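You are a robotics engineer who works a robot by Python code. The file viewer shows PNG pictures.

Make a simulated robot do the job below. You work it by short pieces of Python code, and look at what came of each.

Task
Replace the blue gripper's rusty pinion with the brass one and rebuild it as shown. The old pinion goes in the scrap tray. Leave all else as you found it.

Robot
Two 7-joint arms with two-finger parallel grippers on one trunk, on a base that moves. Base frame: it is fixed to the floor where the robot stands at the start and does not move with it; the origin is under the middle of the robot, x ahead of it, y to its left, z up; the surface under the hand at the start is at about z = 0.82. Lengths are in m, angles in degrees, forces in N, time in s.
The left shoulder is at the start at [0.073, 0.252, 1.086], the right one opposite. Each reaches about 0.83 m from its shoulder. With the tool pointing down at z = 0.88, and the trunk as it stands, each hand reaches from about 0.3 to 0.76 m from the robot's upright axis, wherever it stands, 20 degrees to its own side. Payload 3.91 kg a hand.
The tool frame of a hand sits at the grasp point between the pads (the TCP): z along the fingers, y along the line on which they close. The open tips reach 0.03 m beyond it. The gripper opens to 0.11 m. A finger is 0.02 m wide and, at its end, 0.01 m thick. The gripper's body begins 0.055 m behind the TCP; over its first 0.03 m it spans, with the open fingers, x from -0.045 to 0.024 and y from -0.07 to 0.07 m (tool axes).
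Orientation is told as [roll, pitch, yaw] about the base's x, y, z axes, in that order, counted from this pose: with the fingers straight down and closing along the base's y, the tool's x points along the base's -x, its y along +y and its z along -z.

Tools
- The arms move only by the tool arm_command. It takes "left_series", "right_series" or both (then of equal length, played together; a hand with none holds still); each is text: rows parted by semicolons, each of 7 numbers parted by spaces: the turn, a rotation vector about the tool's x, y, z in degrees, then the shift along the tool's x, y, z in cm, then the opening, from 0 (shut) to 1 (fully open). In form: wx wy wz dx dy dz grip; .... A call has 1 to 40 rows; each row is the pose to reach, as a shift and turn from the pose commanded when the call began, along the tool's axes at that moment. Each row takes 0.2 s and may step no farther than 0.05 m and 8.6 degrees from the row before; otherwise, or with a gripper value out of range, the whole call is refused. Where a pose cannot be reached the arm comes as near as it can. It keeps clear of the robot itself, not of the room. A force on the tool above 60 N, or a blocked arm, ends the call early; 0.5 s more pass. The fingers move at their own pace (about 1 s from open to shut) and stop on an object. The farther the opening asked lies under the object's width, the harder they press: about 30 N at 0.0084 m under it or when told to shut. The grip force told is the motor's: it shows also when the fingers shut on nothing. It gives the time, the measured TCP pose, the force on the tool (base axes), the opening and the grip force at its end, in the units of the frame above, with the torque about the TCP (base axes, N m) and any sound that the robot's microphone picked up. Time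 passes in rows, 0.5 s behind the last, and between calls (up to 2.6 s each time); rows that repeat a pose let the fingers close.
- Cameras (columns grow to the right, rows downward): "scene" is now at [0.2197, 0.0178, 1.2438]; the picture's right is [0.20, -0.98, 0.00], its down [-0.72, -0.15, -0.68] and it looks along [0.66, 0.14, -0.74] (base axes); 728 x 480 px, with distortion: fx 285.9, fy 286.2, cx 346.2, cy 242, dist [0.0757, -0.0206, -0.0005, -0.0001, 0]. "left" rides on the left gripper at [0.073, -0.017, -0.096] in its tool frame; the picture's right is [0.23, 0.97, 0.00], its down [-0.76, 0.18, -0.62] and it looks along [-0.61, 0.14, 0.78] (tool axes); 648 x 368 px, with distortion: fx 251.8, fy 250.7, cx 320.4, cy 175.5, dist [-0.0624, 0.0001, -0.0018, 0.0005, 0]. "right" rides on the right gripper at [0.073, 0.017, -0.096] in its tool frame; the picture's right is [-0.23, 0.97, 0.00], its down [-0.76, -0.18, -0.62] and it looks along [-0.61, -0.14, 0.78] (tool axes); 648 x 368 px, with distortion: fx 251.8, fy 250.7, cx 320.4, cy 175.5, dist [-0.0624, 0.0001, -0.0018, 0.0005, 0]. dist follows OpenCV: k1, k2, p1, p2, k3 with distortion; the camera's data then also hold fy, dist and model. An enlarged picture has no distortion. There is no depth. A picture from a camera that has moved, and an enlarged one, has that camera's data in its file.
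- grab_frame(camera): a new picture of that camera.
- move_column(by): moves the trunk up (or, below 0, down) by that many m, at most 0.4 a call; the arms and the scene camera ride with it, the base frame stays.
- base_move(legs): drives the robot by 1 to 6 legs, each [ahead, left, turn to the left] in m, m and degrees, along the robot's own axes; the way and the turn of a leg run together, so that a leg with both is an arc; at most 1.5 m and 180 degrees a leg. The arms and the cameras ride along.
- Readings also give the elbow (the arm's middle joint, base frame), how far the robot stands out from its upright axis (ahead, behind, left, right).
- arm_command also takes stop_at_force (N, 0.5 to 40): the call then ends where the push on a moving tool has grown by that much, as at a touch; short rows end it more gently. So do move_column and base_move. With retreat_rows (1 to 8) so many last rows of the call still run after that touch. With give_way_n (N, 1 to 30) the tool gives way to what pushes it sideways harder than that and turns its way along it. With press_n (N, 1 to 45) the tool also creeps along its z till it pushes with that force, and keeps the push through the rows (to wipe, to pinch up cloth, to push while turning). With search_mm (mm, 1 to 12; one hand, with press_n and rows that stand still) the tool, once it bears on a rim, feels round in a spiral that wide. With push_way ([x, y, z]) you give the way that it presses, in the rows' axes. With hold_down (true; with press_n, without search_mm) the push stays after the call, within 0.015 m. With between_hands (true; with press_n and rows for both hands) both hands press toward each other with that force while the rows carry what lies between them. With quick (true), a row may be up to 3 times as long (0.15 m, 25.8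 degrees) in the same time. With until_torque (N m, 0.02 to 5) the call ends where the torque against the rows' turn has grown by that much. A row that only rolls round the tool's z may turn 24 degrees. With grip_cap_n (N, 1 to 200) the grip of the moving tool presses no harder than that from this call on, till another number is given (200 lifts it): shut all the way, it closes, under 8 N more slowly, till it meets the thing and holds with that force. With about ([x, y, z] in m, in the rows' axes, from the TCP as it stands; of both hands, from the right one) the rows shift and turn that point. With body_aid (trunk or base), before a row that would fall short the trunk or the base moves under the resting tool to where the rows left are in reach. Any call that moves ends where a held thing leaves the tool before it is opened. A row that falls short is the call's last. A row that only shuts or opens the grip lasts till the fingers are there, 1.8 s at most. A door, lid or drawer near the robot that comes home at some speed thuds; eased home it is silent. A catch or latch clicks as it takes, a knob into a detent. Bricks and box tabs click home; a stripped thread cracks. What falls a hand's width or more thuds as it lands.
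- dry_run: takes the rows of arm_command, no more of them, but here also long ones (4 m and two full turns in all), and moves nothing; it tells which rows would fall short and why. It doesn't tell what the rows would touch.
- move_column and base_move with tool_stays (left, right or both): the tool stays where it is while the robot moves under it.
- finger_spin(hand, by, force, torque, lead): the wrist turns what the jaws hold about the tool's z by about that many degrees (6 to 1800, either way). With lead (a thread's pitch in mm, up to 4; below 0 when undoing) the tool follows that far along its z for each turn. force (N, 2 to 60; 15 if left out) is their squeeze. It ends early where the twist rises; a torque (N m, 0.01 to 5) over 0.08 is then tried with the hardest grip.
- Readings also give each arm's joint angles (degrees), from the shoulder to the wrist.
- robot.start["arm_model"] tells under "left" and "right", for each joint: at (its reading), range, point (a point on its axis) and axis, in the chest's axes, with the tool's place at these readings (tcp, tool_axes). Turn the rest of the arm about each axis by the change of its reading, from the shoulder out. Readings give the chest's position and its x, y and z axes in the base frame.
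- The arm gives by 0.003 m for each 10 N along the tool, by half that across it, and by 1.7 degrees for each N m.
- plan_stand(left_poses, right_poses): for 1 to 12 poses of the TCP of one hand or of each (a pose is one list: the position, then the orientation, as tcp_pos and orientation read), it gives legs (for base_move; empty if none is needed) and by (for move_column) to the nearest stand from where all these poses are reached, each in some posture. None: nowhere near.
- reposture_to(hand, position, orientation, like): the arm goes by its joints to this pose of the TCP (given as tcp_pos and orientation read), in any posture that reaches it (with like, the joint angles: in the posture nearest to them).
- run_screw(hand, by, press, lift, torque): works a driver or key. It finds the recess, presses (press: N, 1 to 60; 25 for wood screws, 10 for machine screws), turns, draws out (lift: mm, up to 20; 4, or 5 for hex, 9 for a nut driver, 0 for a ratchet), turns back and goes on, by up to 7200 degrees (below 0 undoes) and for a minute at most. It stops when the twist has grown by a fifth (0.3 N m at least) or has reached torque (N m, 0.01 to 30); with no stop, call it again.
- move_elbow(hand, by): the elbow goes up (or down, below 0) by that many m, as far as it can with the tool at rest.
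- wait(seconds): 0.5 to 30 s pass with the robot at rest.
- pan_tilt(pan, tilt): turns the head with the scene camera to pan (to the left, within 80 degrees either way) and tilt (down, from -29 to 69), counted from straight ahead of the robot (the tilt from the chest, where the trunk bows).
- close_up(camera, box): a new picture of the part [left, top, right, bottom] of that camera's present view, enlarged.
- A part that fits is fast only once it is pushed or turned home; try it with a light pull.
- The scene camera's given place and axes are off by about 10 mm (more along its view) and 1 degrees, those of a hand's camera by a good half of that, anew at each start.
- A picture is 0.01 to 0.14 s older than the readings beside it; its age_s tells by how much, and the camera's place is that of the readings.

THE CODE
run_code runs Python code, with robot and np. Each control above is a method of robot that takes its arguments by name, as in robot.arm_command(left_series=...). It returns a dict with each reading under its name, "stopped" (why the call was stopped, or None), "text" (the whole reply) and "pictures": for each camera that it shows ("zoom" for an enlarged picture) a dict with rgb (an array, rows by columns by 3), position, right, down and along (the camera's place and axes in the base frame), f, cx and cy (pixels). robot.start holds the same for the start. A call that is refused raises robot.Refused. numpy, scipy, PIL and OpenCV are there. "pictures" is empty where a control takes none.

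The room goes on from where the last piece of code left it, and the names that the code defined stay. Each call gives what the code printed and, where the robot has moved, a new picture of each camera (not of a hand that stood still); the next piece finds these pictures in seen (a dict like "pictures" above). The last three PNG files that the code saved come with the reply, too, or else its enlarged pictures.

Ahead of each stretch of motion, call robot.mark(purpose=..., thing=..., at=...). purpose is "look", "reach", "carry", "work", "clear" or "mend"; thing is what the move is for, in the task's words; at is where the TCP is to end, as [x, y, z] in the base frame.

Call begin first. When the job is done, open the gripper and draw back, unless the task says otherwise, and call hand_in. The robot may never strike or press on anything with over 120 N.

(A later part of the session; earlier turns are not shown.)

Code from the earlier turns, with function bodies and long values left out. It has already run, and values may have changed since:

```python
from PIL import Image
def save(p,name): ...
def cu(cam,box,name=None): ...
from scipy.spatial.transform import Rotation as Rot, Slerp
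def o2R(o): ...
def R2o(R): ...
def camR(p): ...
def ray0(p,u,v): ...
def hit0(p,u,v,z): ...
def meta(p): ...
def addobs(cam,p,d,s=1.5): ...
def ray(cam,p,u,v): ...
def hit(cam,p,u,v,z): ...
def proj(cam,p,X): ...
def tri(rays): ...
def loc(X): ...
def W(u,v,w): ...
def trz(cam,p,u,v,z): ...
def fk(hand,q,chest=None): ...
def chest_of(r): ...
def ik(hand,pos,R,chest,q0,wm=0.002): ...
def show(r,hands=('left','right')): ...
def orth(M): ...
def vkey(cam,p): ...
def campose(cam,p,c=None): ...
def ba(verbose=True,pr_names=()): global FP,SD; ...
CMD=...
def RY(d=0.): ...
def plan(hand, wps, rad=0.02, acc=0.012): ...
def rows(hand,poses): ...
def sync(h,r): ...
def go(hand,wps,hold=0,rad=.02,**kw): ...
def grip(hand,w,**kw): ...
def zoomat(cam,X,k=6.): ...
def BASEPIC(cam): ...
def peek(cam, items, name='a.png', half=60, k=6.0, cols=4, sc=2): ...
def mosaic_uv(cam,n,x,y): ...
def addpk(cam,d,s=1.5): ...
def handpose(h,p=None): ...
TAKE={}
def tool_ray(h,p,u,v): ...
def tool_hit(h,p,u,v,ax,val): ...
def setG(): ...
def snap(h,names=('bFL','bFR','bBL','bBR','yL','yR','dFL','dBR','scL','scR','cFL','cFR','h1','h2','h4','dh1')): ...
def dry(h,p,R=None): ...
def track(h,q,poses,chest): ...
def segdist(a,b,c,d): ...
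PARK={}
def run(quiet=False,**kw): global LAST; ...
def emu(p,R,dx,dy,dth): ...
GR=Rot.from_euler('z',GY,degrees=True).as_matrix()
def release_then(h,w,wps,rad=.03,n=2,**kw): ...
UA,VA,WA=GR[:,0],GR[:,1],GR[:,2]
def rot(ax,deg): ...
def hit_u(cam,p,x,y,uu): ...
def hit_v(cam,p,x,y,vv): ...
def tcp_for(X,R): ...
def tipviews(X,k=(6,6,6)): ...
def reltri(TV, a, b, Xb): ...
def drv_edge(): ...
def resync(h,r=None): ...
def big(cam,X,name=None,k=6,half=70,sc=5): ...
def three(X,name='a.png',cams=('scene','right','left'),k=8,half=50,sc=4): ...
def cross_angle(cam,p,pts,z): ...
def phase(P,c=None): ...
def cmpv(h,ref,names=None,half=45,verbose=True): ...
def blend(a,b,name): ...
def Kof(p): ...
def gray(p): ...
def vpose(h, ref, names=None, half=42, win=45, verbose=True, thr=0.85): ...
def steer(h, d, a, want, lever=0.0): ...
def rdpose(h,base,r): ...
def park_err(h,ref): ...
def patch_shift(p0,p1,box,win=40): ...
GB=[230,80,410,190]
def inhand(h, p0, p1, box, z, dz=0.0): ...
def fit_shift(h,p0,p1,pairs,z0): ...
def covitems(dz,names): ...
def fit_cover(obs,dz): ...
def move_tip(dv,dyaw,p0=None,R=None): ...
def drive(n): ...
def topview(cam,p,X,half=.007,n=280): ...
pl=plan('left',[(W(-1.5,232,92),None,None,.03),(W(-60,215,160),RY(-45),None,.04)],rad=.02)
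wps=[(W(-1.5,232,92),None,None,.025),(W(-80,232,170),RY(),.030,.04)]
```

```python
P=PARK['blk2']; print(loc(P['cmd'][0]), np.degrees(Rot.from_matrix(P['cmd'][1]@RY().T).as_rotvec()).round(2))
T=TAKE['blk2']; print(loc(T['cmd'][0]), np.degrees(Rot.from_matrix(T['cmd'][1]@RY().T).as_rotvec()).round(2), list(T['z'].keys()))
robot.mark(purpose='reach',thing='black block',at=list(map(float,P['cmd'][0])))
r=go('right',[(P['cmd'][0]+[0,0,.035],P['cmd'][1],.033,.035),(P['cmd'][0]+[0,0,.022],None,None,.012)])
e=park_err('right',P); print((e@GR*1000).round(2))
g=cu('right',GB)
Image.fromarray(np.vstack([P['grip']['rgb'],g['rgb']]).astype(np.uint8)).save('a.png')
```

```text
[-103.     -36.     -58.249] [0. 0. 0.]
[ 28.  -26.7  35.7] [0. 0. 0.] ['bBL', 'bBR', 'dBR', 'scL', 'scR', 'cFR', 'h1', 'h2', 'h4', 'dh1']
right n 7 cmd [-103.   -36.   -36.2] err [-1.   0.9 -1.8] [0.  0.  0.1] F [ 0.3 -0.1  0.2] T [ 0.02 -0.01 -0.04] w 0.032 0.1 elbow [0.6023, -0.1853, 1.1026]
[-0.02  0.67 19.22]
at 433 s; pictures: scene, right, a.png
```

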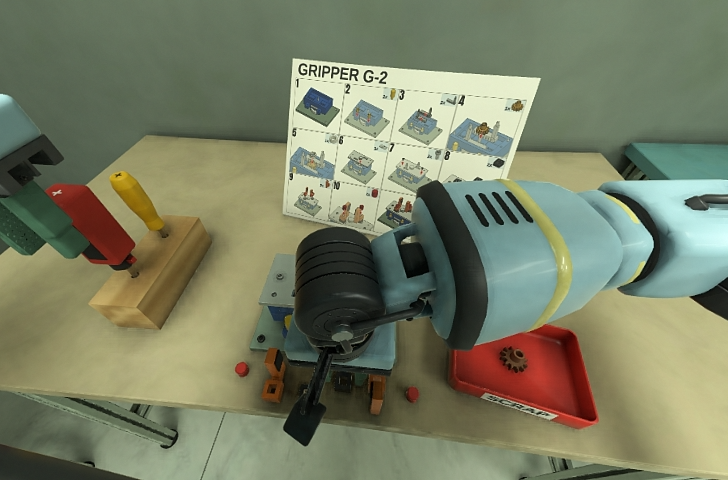

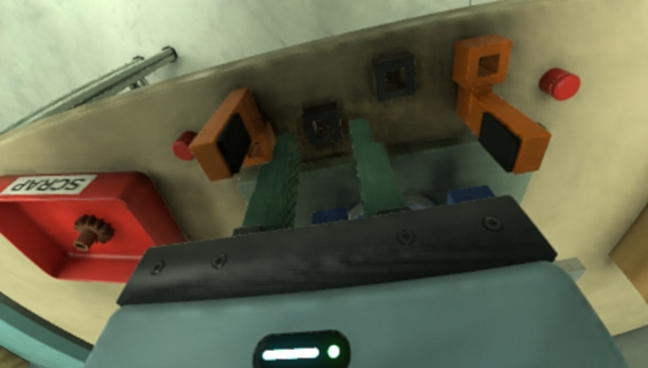

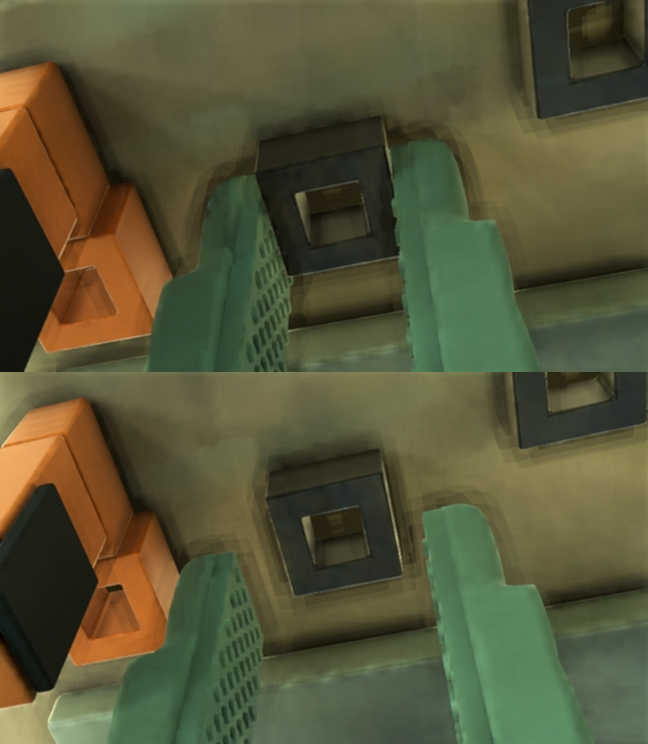

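```python
def corners(h,p,pts,z):
    X=np.array([tool_hit(h,p,u,v,2,z) for u,v in pts]); print(X[:,:2].round(1).tolist(),'c',X.mean(0).round(2)); return X
for z in (.018,.019,.020):
    a=corners('right',P['grip'],[(294,192),(365,179),(372,236),(305,248)],z)
    b=corners('right',g,[(300,143),(368,133),(371,184),(307,196)],z+.0192)
```

```text
[[11.5, -4.8], [11.3, 6.9], [0.4, 6.0], [0.6, -5.6]] c [ 5.94  0.62 18.  ]
[[10.6, -4.6], [9.8, 7.8], [-0.5, 6.4], [-0.3, -6.0]] c [ 4.91  0.9  37.2 ]
[[11.0, -5.0], [10.8, 6.9], [-0.2, 5.9], [-0.1, -5.8]] c [ 5.35  0.49 19.  ]
[[10.1, -4.7], [9.3, 7.7], [-1.0, 6.3], [-0.9, -6.1]] c [ 4.4   0.79 38.2 ]
[[10.4, -5.1], [10.2, 6.8], [-0.9, 5.8], [-0.7, -6.0]] c [ 4.76  0.36 20.  ]
[[9.7, -4.9], [8.9, 7.7], [-1.6, 6.2], [-1.4, -6.3]] c [ 3.88  0.69 39.2 ]
at 433 s; pictures: none, as the robot has not moved
```

```python
def sink_shut(h,p,R=None,step=.01,**kw):
    ps=plan(h,[(p,R,None,step)]); ps+=[(ps[-1][0],ps[-1][1],0.)]
    return run(**{h:ps},**kw)
r=sink_shut('right',CMD['right'][0]+UA*.0008-WA*.0192)
g=cu('right',GB); print((park_err('right',P)@GR*1000).round(2))
Image.fromarray(np.vstack([TAKE['blk2']['grip']['rgb'],g['rgb']]).astype(np.uint8)).save('a.png')
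o=inhand('right',P['grip'],g,[275,160,385,265],.019)
o=inhand('right',TAKE['blk2']['grip'],g,[275,160,385,265],.019)
```

```text
right n 4 cmd [-102.2  -36.   -55.4] err [ 0.2  0.  -0.4] [0.  0.  0.1] F [0.6 0.8 0.1] T [ 0.   -0.02 -0.02] w 0.021 29.9 elbow [0.5993, -0.1838, 1.0913]
[1.73 0.57 1.46]
px [-1.  -5.6] 0.97 tool shift [1.09 0.08 0.  ]
px [11.8 37.9] 0.44 tool shift [-7.82  0.32  0.  ]
at 435 s; pictures: scene, right, a.png
```

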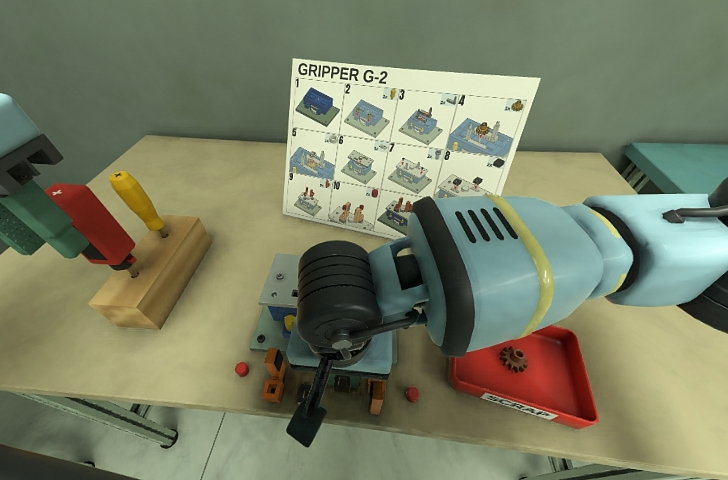

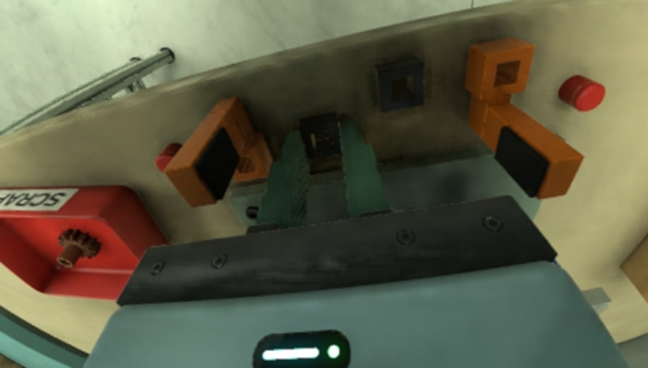

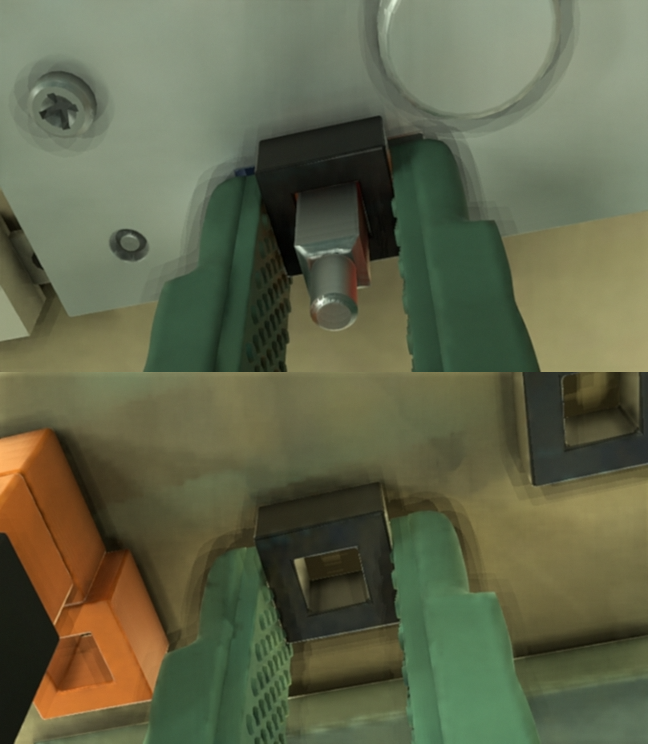

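```python
G_blk2=g
robot.mark(purpose='carry',thing='black block onto its post',at=list(map(float,W(28,-26.7,37))))
r=go('right',[(W(-102.2,-36,85),None,None,.045),(W(20,-27,92),None,None,.045),(W(28.3,-26.7,83),None,None,.012)],rad=.04)
d,a=vpose('right',T)
g=cu('right',GB,'a.png')
```

```text
right n 10 cmd [ 28.3 -26.7  83. ] err [-0.   0.4 -1.9] [0.  0.  0.1] F [-1.2 -0.6 -0.8] T [ 0.01 -0.01 -0.01] w 0.021 29.9 elbow [0.5924, -0.161, 1.1521]
used ['dBR', 'scL', 'scR', 'h1', 'h2', 'h4'] res 1.2 | now-ref uvw [ 0.76 -0.39 44.88] deg [-0.19  0.1   0.02]
at 437 s; pictures: scene, right, a.png
```

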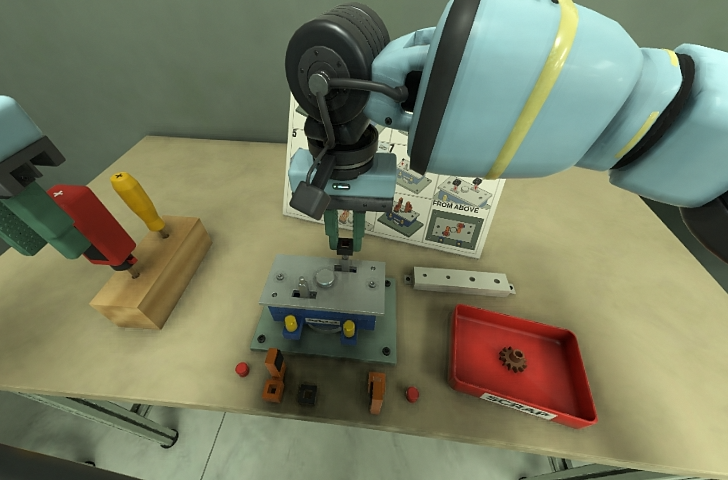

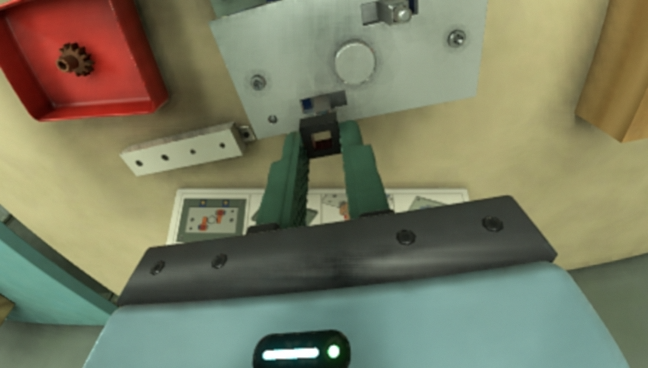

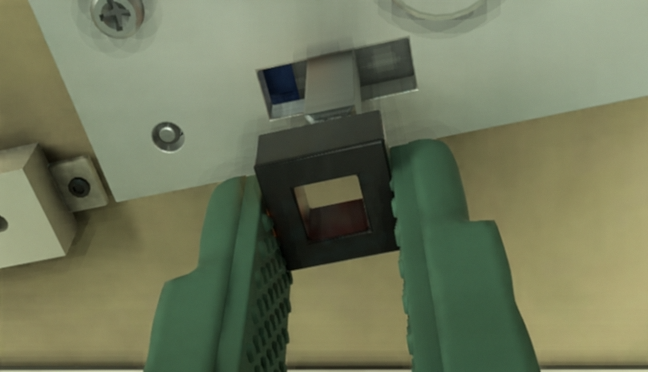

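```python
o=three(W(24.3,-26.7,40),'a.png',cams=('scene','left'),k=6,half=90,sc=4)
```

```text
at 437 s; pictures: a.png
```

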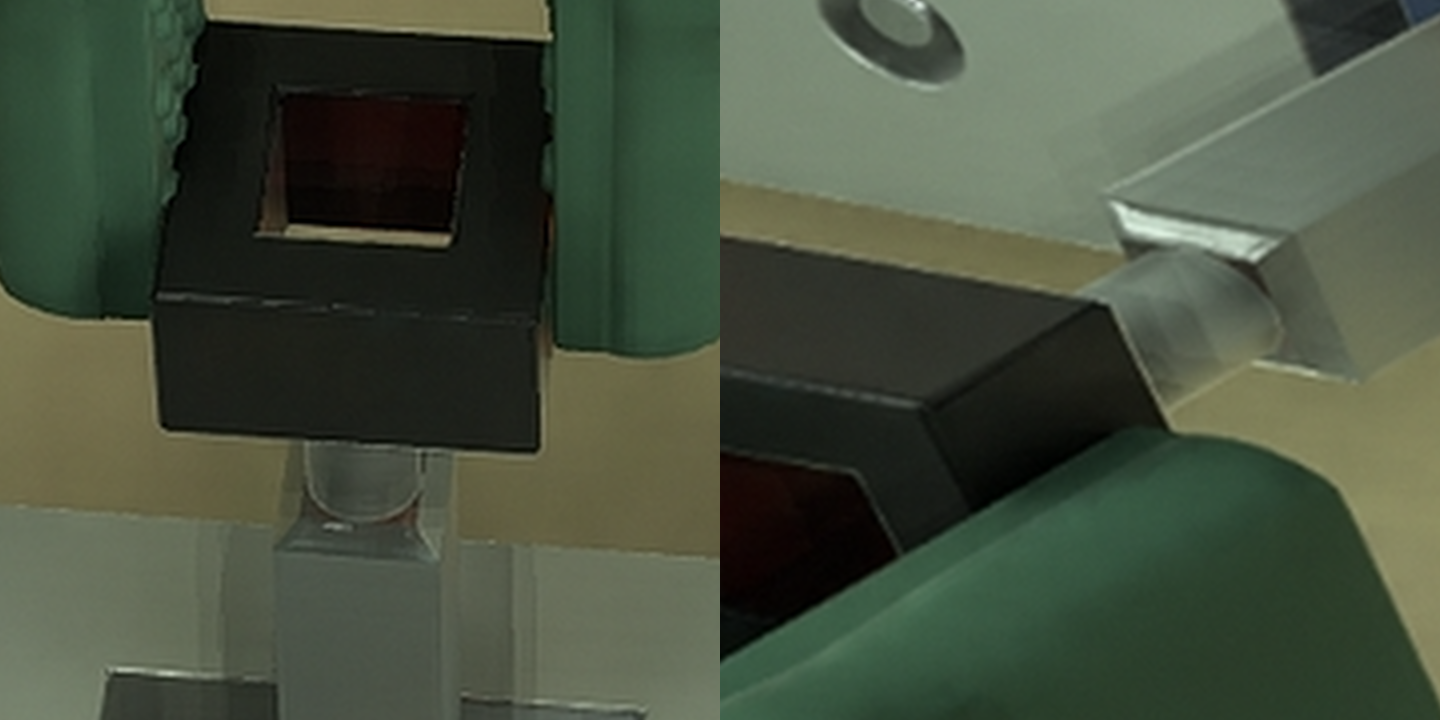

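```python
p,R=steer('right',d,a,UA*.0005+[0,0,.040],.025)
r=go('right',[(p,R,None,.005),(p-WA*.034,None,None,.005),(p-WA*.043,None,None,.002)],rad=.002,stop_at_force=4)
d,a=vpose('right',T)
g=cu('right',GB); Image.fromarray(np.vstack([T['grip']['rgb'],g['rgb']]).astype(np.uint8)).save('a.png')
```

```text
right n 13 cmd [ 28.1 -26.2  35.8] err [-1.  -0.4  0.3] [0.  0.  0.2] F [0.8 0.4 1.1] T [-0.02  0.    0.  ] w 0.021 30.2 elbow [0.5944, -0.1616, 1.1282]
  >> ["stopped in row 13 (right hand): the force on the tool changed by as much as was asked; the commanded pose now lies on the row's line, as far along as the tool got"]
used ['bBL', 'bBR', 'dBR', 'scL', 'scR', 'cFR', 'h1', 'h2', 'h4'] res 5.0 | now-ref uvw [0.13 0.1  0.73] deg [-0.15  0.18  0.08]
at 441 s; pictures: scene, right, a.png
```

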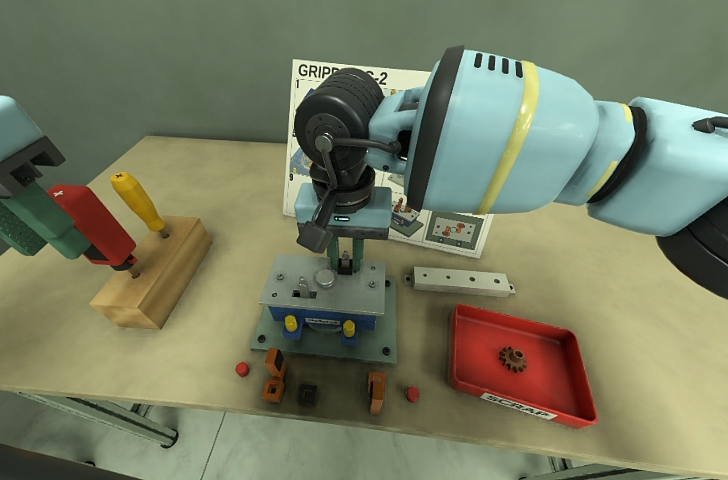

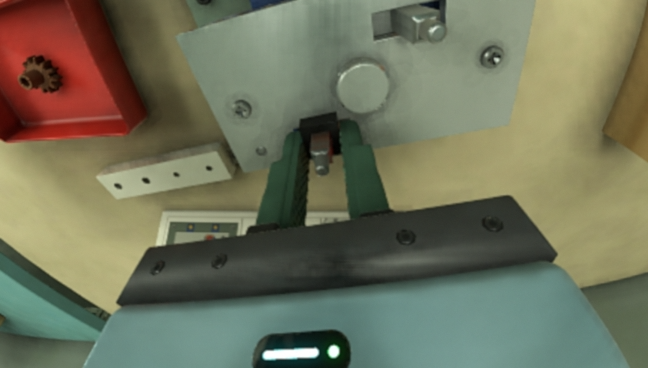

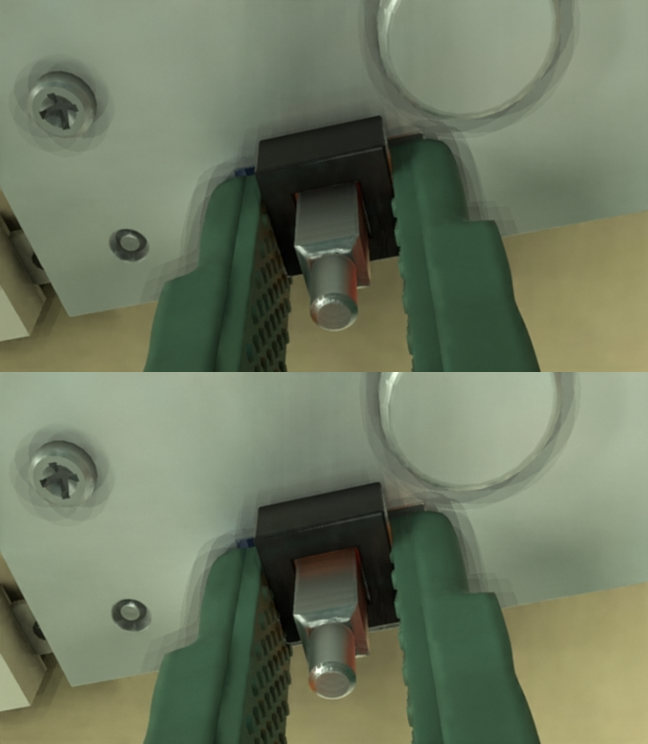

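```python
P=PARK['blk1']; T=TAKE['blk1']; print(loc(P['cmd'][0]),loc(T['cmd'][0]),list(T['z'].keys()))
robot.mark(purpose='reach',thing='second black block',at=list(map(float,P['cmd'][0])))
c=loc(CMD['right'][0])
r=release_then('right',.032,[(W(c[0],c[1],95),None,None,.04),(W(-127,10,90),P['cmd'][1],None,.045),(P['cmd'][0]+[0,0,.035],None,None,.04),(P['cmd'][0]+[0,0,.022],None,None,.012)],rad=.03)
e=park_err('right',P); print((e@GR*1000).round(2))
g=cu('right',GB)
Image.fromarray(np.vstack([P['grip']['rgb'],g['rgb']]).astype(np.uint8)).save('a.png')
```

```text
[-127.       10.      -57.6786] [-26.5  25.2  35.7] ['bFL', 'bFR', 'bBL', 'bBR', 'yL', 'yR', 'dFL', 'scL', 'scR', 'cFL', 'cFR']
right n 14 cmd [-127.    10.   -35.7] err [-0.4  0.7  0.7] [0.  0.  0.1] F [0.3 0.4 0.4] T [ 0.02 -0.04  0.01] w 0.0318 0.1 elbow [0.5885, -0.134, 1.1035]
[ 0.35 -0.11 22.03]
at 444 s; pictures: scene, right, a.png
```

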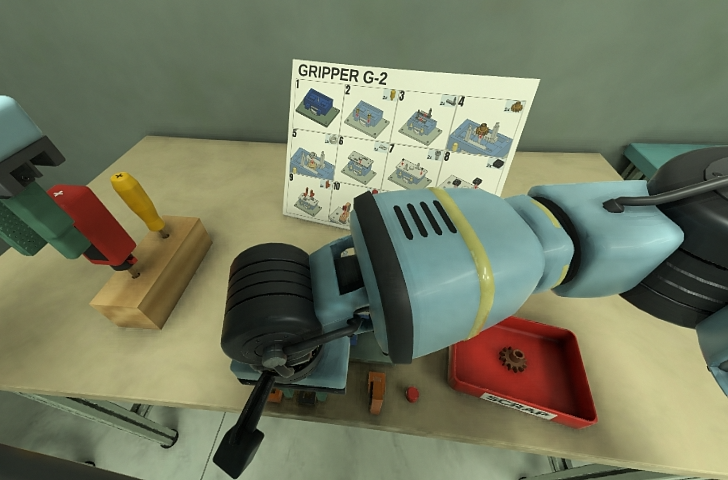

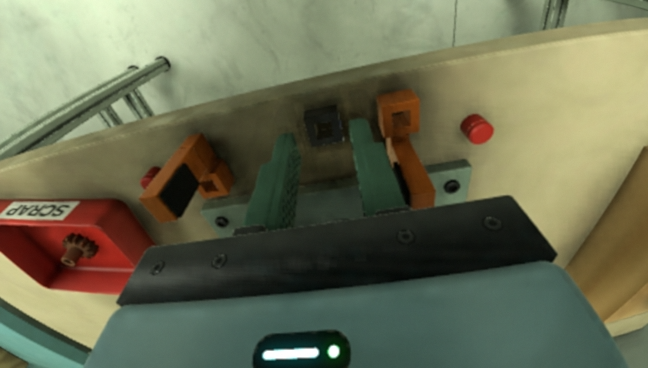

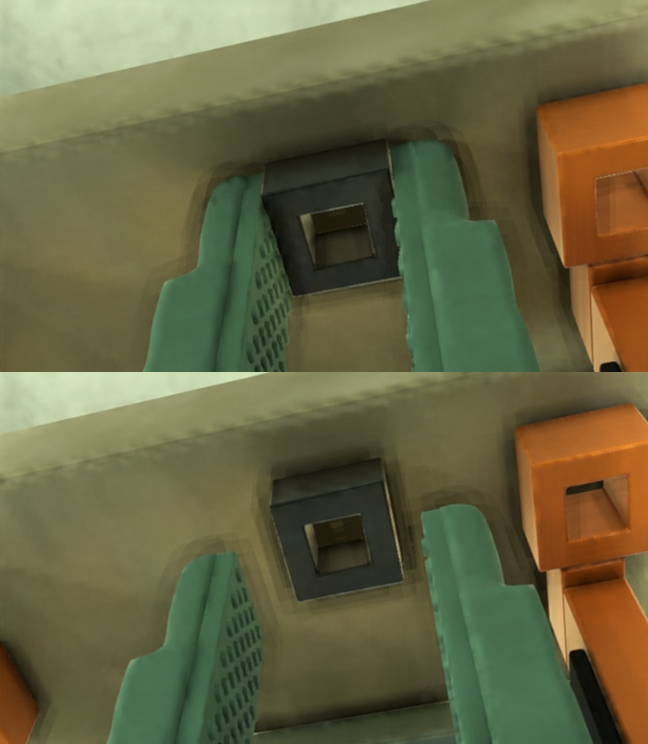

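```python
r=sink_shut('right',CMD['right'][0]-e)
g=cu('right',GB); e=park_err('right',P); print((e@GR*1000).round(2))
Image.fromarray(np.vstack([T['grip']['rgb'],g['rgb']]).astype(np.uint8)).save('a.png')
o=inhand('right',P['grip'],g,[280,185,385,285],.019,e[2])
o0=inhand('right',T['grip'],P['grip'],[270,130,385,200],.022)
```

```text
right n 4 cmd [-127.4   10.1  -57.7] err [ 0.9 -0.7 -0.6] [0.  0.  0.1] F [0.3 0.2 1.2] T [ 0.   -0.04  0.  ] w 0.0207 29.2 elbow [0.5881, -0.1365, 1.09]
[ 0.58 -1.4  -0.32]
px [-0.5 -1.9] 0.98 tool shift [ 0.58  0.04 -0.32]
px [-40. -40.] 0.88 tool shift [ 8.31 -4.64  0.  ]
at 446 s; pictures: scene, right, a.png
```

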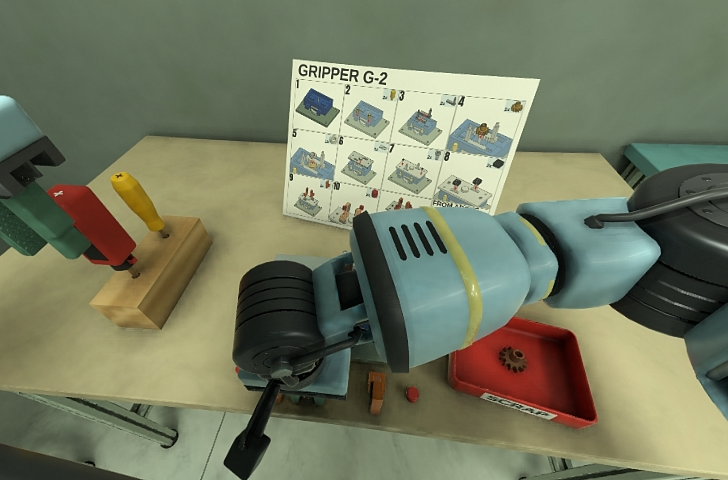

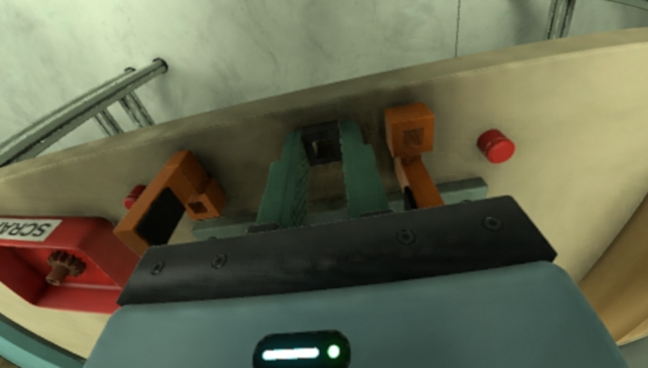

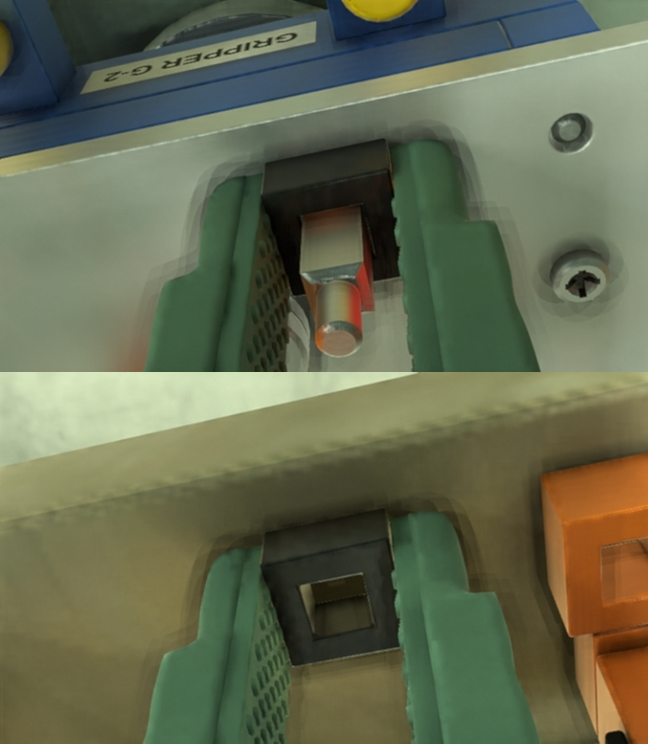

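```python
robot.mark(purpose='carry',thing='second black block onto its post',at=list(map(float,W(-26.2,25.2,36))))
c=loc(CMD['right'][0])
r=go('right',[(W(c[0],c[1],88),None,None,.045),(W(-33,24,92),None,None,.045),(W(-26.2,25.2,82),None,None,.012)],rad=.04)
d,a=vpose('right',T)
g=cu('right',GB,'b.png')
o=three(W(-25.7,24.7,40),'a.png',cams=('scene','left'),k=6,half=90,sc=4)
```

```text
right n 10 cmd [-26.2  25.2  82. ] err [-0.8  1.7  0.9] [-0.   0.1  0.1] F [ 0.1 -0.4 -0.2] T [ 0.01 -0.01 -0.02] w 0.0207 30.2 elbow [0.5789, -0.1227, 1.1552]
used ['bFL', 'bFR', 'yR', 'dFL', 'scL', 'scR'] res 1.6 | now-ref uvw [ 0.4   0.56 47.85] deg [-0.01  0.24  0.09]
at 448 s; pictures: scene, right, b.png, a.png
```

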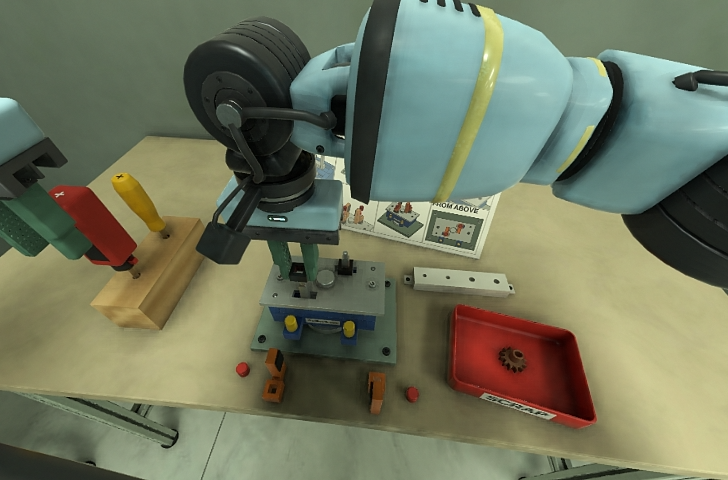

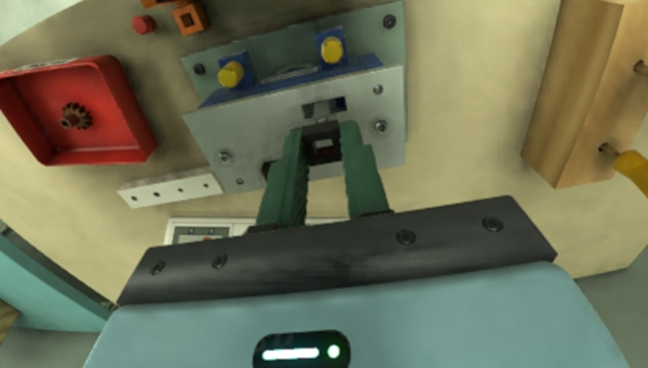

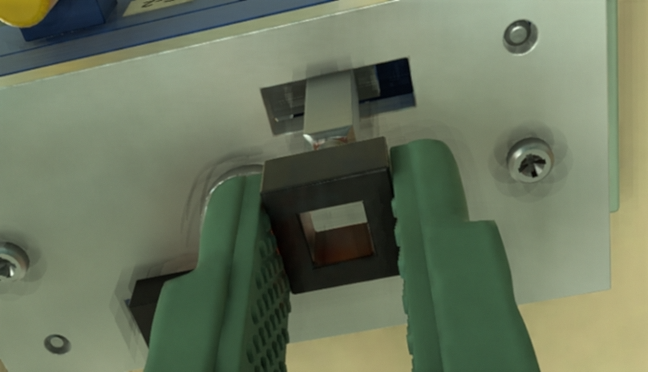

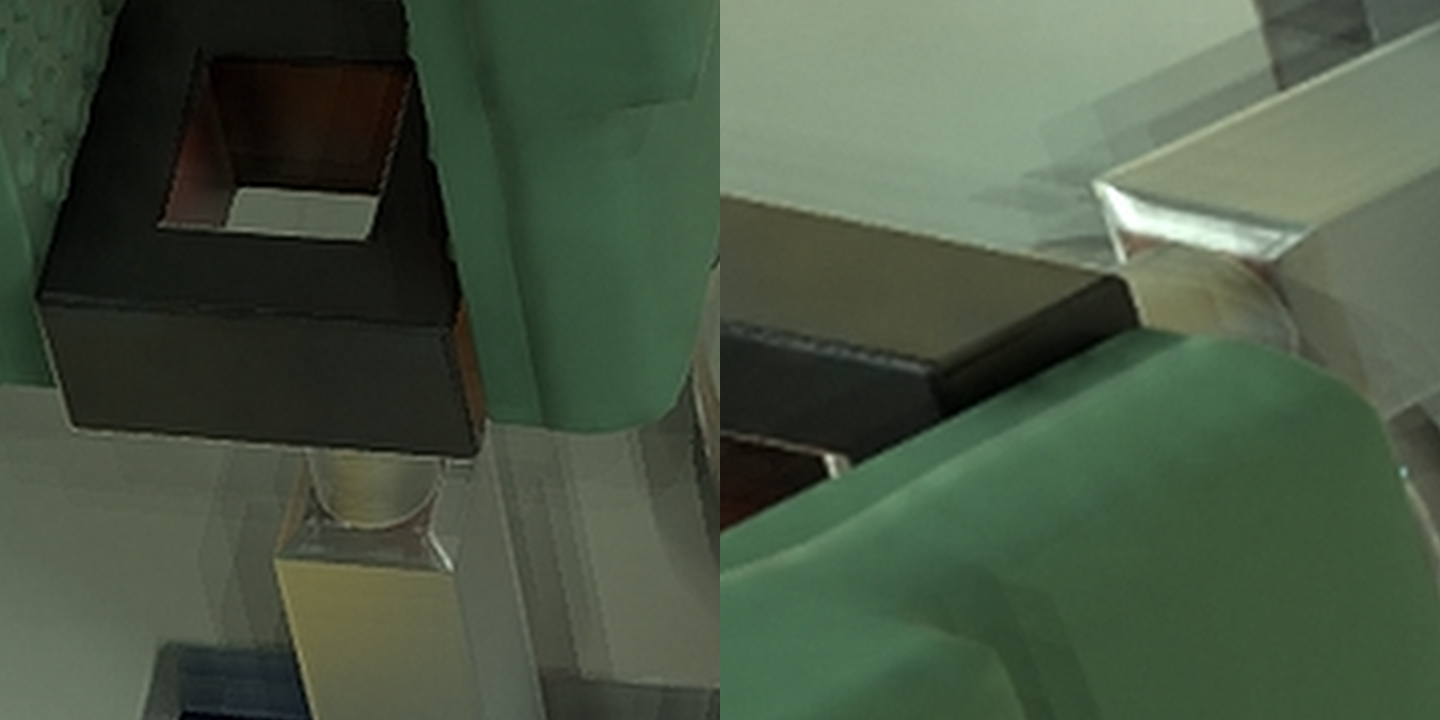

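```python
p,R=steer('right',d,a,UA*.0004+[0,0,.041],.025)
r=go('right',[(p,R,None,.005),(p-WA*.036,None,None,.005),(p-WA*.045,None,None,.002)],rad=.002,stop_at_force=4)
d,a=vpose('right',T)
g=cu('right',GB); Image.fromarray(np.vstack([T['grip']['rgb'],g['rgb']]).astype(np.uint8)).save('a.png')
```

```text
right n 14 cmd [-26.2  25.   63.5] err [-0.9  1.5  0. ] [0.  0.  0.2] F [-0.4 -0.1  0.1] T [-0.01  0.    0.02] w 0.0207 30.1 elbow [0.5814, -0.1254, 1.1429]
  >> ["stopped in row 6 (right hand): the force on the tool changed by as much as was asked; the commanded pose now lies on the row's line, as far along as the tool got"]
used ['bFL', 'bFR', 'yR', 'dFL', 'scL', 'scR', 'cFR'] res 2.7 | now-ref uvw [-0.29  0.44 28.02] deg [-0.02  0.07  0.03]
at 450 s; pictures: scene, right, a.png
```

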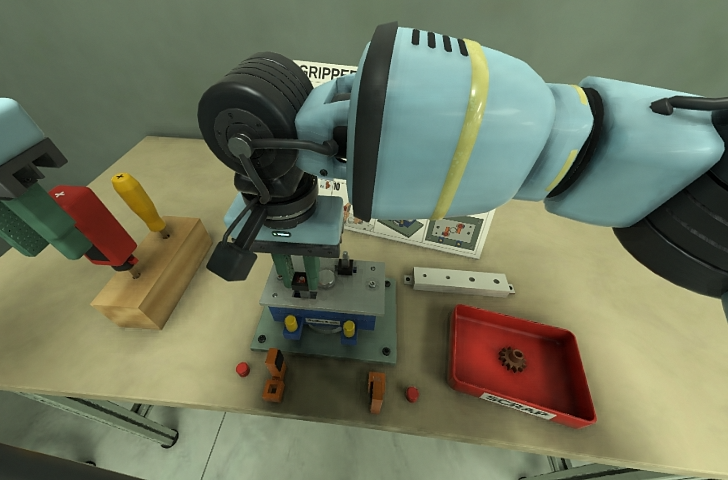

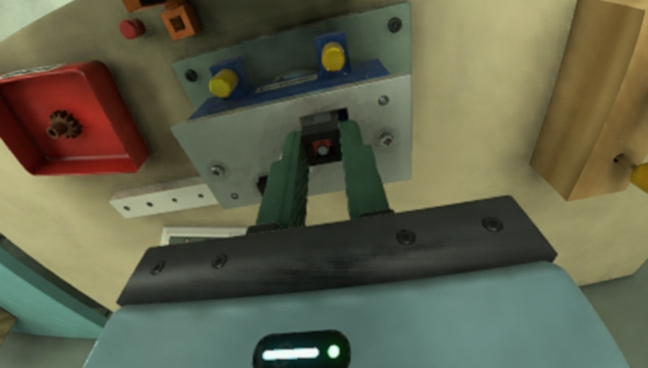

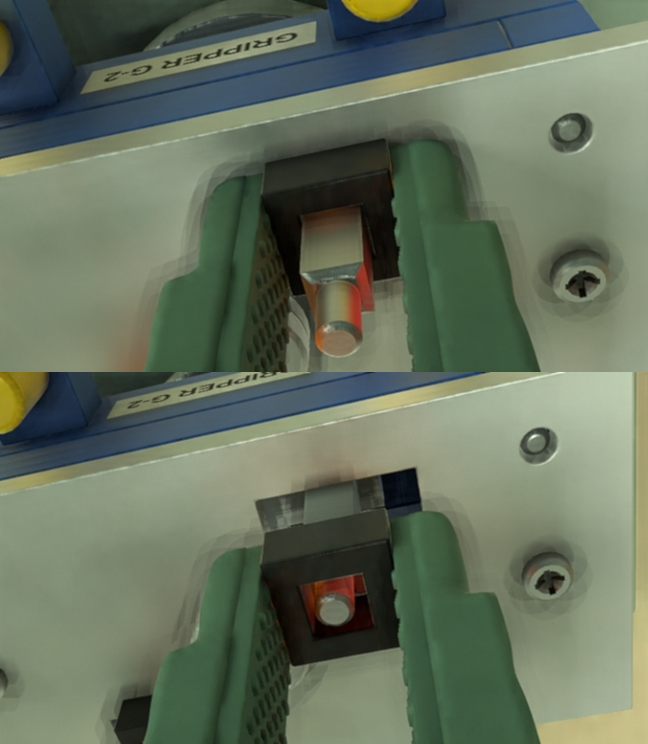

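```python
p,R=steer('right',d,a,UA*.0005+[0,0,.0275],.025)
r=go('right',[(p,R,None,.001),(p-WA*.004,None,None,.002),(p-WA*.023,None,None,.005),(p-WA*.031,None,None,.002)],rad=.0005,stop_at_force=5)
d,a=vpose('right',T)
g=cu('right',GB); Image.fromarray(np.vstack([T['grip']['rgb'],g['rgb']]).astype(np.uint8)).save('a.png')
```

```text
right n 12 cmd [-25.4  24.6  34.9] err [-0.8 -0.8 -0. ] [0.  0.  0.3] F [0.4 1.  0. ] T [ 0.   -0.03 -0.04] w 0.0207 29.7 elbow [0.5846, -0.127, 1.1296]
  >> ["stopped in row 12 (right hand): the force on the tool changed by as much as was asked; the commanded pose now lies on the row's line, as far along as the tool got"]
used ['bFL', 'bFR', 'bBL', 'bBR', 'yL', 'yR', 'dFL', 'scL', 'scR', 'cFL', 'cFR'] res 5.7 | now-ref uvw [ 0.78 -1.87 -0.05] deg [-0.01  0.1   0.  ]
at 453 s; pictures: scene, right, a.png
```

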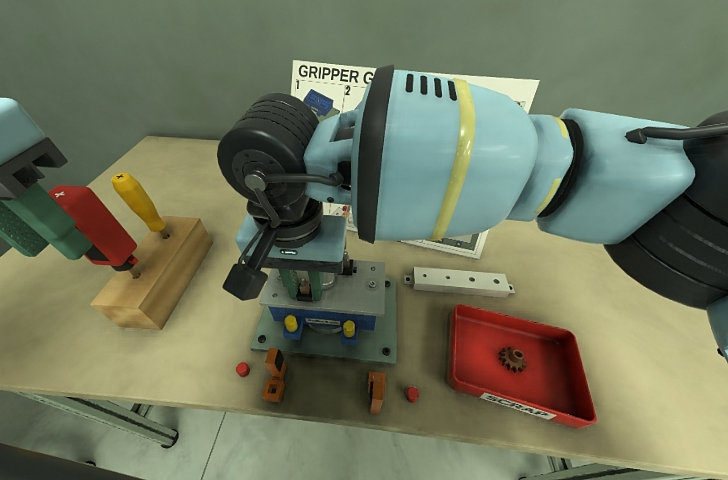

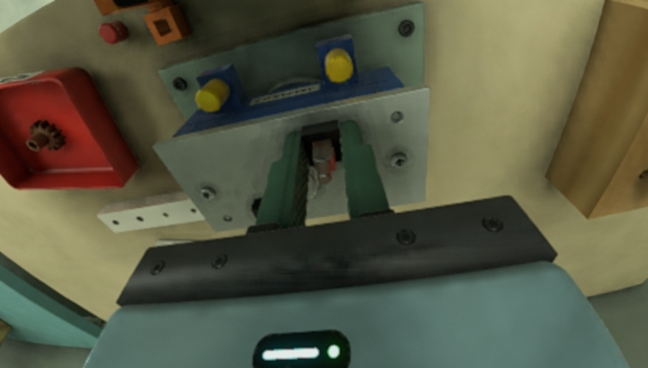

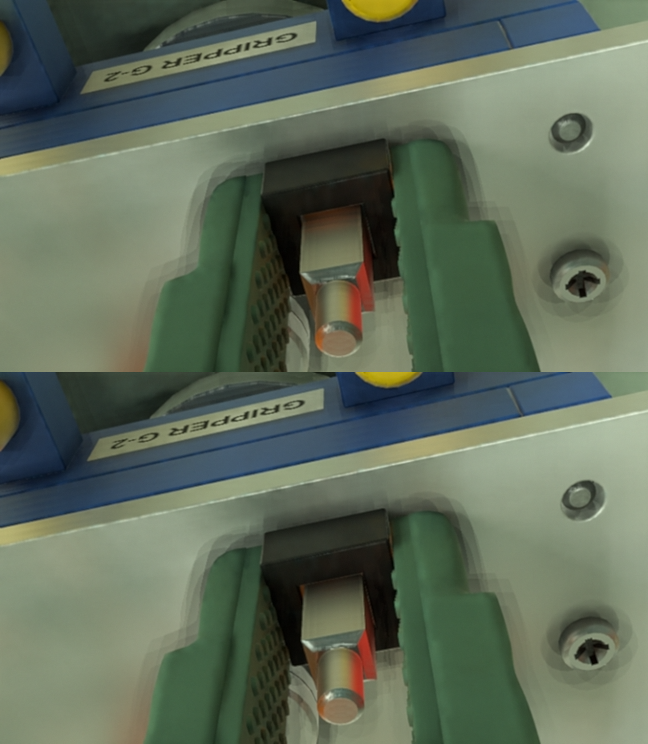

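```python
P=PARK['jaw2']; T=TAKE['jaw2']; print(loc(P['cmd'][0]),loc(T['cmd'][0]),list(T['z'].keys()))
print(np.degrees(Rot.from_matrix(P['cmd'][1]@RY().T).as_rotvec()).round(2),np.degrees(Rot.from_matrix(T['cmd'][1]@RY().T).as_rotvec()).round(2))
robot.mark(purpose='reach',thing='orange jaw',at=list(map(float,P['cmd'][0])))
c=loc(CMD['right'][0])
r=release_then('right',.032,[(W(c[0],c[1],95),None,None,.04),(W(-103,-82,90),P['cmd'][1],None,.045),(P['cmd'][0]+[0,0,.045],None,None,.035),(P['cmd'][0]+[0,0,.028],None,None,.012)],rad=.03)
e=park_err('right',P); print((e@GR*1000).round(2))
g=cu('right',GB)
Image.fromarray(np.vstack([P['grip']['rgb'],g['rgb']]).astype(np.uint8)).save('a.png')
```

```text
[-103.      -82.      -56.9788] [ 26.  -26.5  48. ] ['bBL', 'bBR', 'dBR', 'scL', 'scR', 'cFR', 'h1', 'h2', 'h4']
[0. 0. 0.] [0. 0. 0.]
right n 14 cmd [-103.  -82.  -29.] err [-0.4  0.4 -1.1] [-0.   0.1  0.1] F [ 0.2 -0.1  0.2] T [-0.01  0.01 -0.03] w 0.0319 0.0 elbow [0.6034, -0.2331, 1.0934]
[ 0.35 -1.75 27.55]
at 456 s; pictures: scene, right, a.png
```

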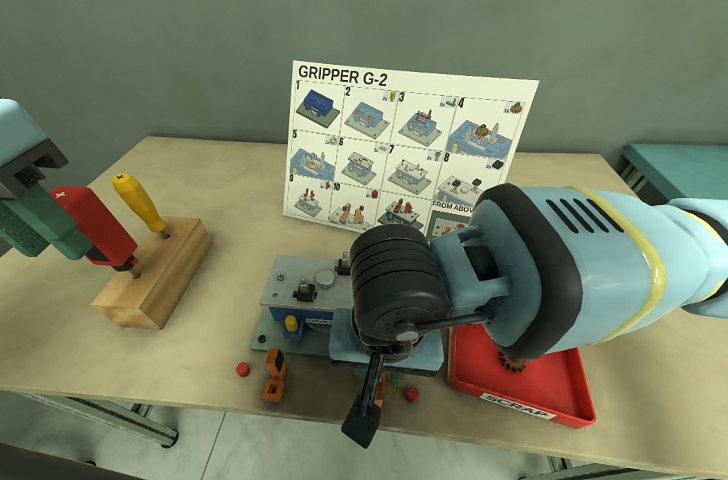

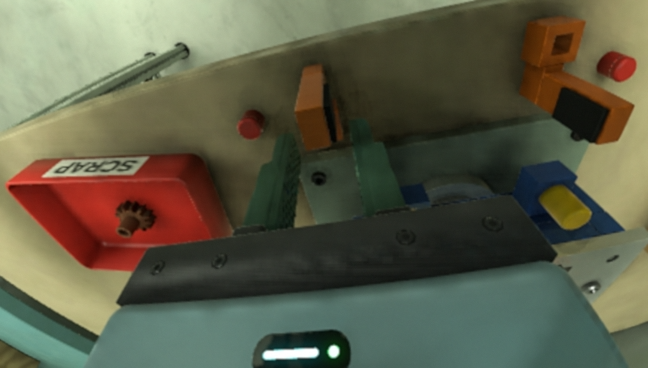

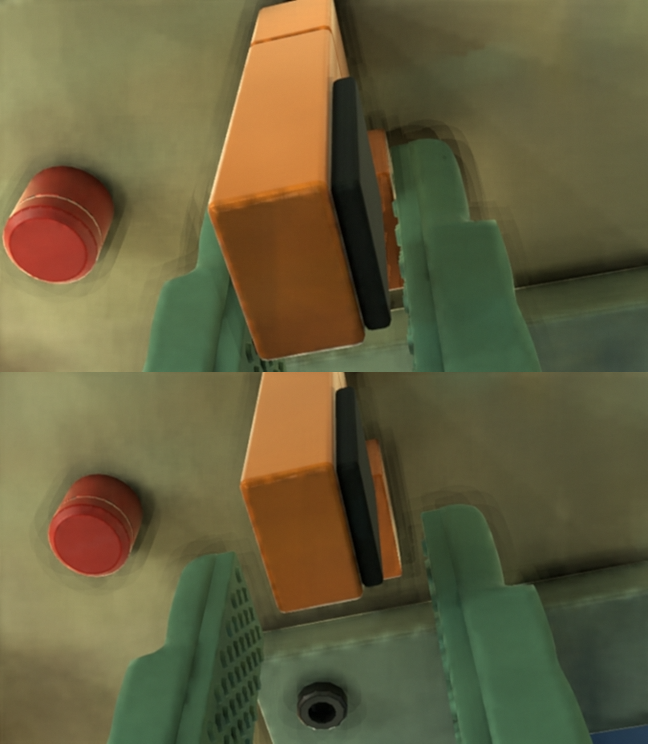

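```python
r=sink_shut('right',CMD['right'][0]-e)
g=cu('right',GB); e=park_err('right',P); print((e@GR*1000).round(2))
Image.fromarray(np.vstack([T['grip']['rgb'],g['rgb']]).astype(np.uint8)).save('a.png')
o=inhand('right',P['grip'],g,[225,170,345,350],-.033,e[2])
o0=inhand('right',T['grip'],P['grip'],[225,170,345,350],-.033)
o1=inhand('right',T['grip'],g,[235,10,350,100],.012)
```

```text
right n 5 cmd [-103.3  -80.3  -56.5] err [0.3 0.8 0.1] [0.  0.  0.1] F [-0.5  0.  -0.1] T [0.   0.02 0.  ] w 0.0211 30.5 elbow [0.6046, -0.23, 1.0767]
[0.13 0.73 0.6 ]
px [ 5.3 20. ] 0.94 tool shift [-2.89 -0.23  0.6 ]
px [ 2.  -2.5] 0.82 tool shift [0.24 0.27 0.  ]
px [ 9. 40.] 0.81 tool shift [-5.93 -0.19  0.  ]
at 458 s; pictures: scene, right, a.png
```

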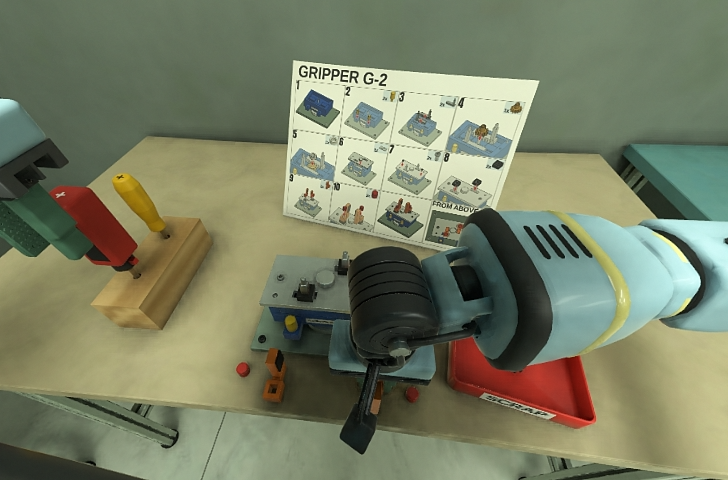

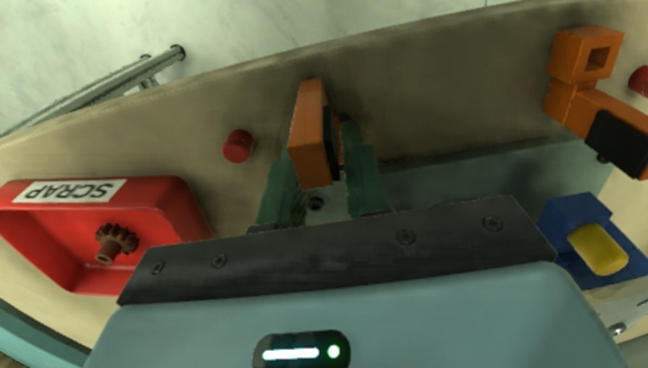

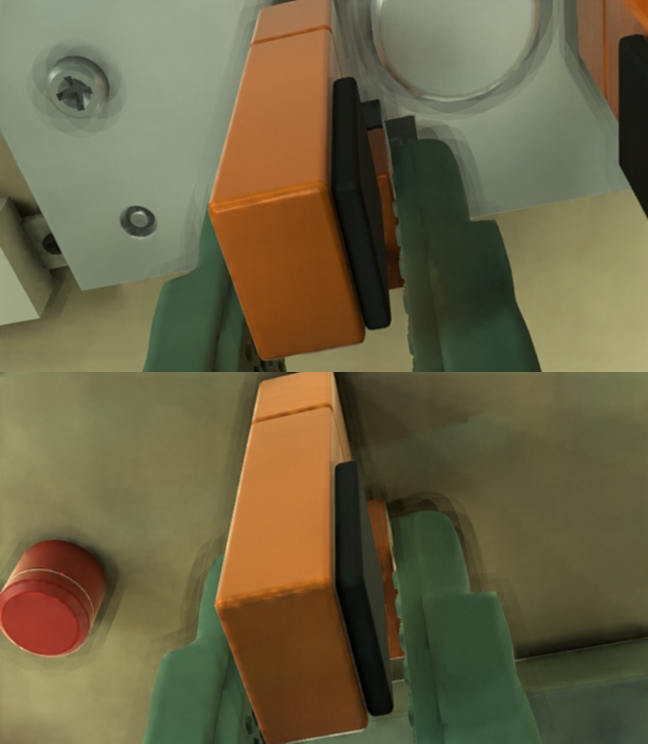

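```python
for z in (-.031,-.033,-.035):
    print('z',z)
    corners('right',P['grip'],[(209,208),(328,182),(364,343),(262,359)],z)
    corners('right',g,[(241,110),(333,92),(361,225),(281,240)],z+.0275)
    corners('right',g,[(216,231),(333,210),(367,356),(269,371)],z+.0006)
g2=cu('right',[230,55,410,205],'b.png')
blend(T['grip'],g,'a.png')
q=big('scene',W(-115,-82,-65),'c.png',k=5,half=110,sc=4)
```

```text
z -0.031
[[38.3, -4.8], [38.5, 7.2], [18.1, 6.6], [18.4, -5.0]] c [ 28.32   1.01 -31.  ]
[[36.0, -4.6], [35.7, 7.1], [16.2, 6.7], [16.2, -4.7]] c [26.03  1.11 -3.5 ]
[[35.3, -5.1], [35.0, 6.9], [15.7, 6.5], [15.9, -4.9]] c [ 25.49   0.85 -30.4 ]
z -0.033
[[39.4, -4.2], [39.6, 7.4], [19.8, 6.9], [20.0, -4.4]] c [ 29.69   1.43 -33.  ]
[[36.8, -4.2], [36.5, 7.3], [17.4, 6.8], [17.5, -4.3]] c [27.06  1.41 -5.5 ]
[[36.4, -4.5], [36.2, 7.2], [17.4, 6.8], [17.6, -4.3]] c [ 26.92   1.28 -32.4 ]
z -0.035
[[40.5, -3.6], [40.7, 7.7], [21.4, 7.1], [21.7, -3.8]] c [ 31.06   1.86 -35.  ]
[[37.6, -3.8], [37.4, 7.5], [18.6, 7.0], [18.7, -3.8]] c [28.09  1.72 -7.5 ]
[[37.6, -3.9], [37.4, 7.4], [19.1, 7.0], [19.3, -3.7]] c [ 28.36   1.71 -34.4 ]
at 458 s; pictures: b.png, a.png, c.png
```

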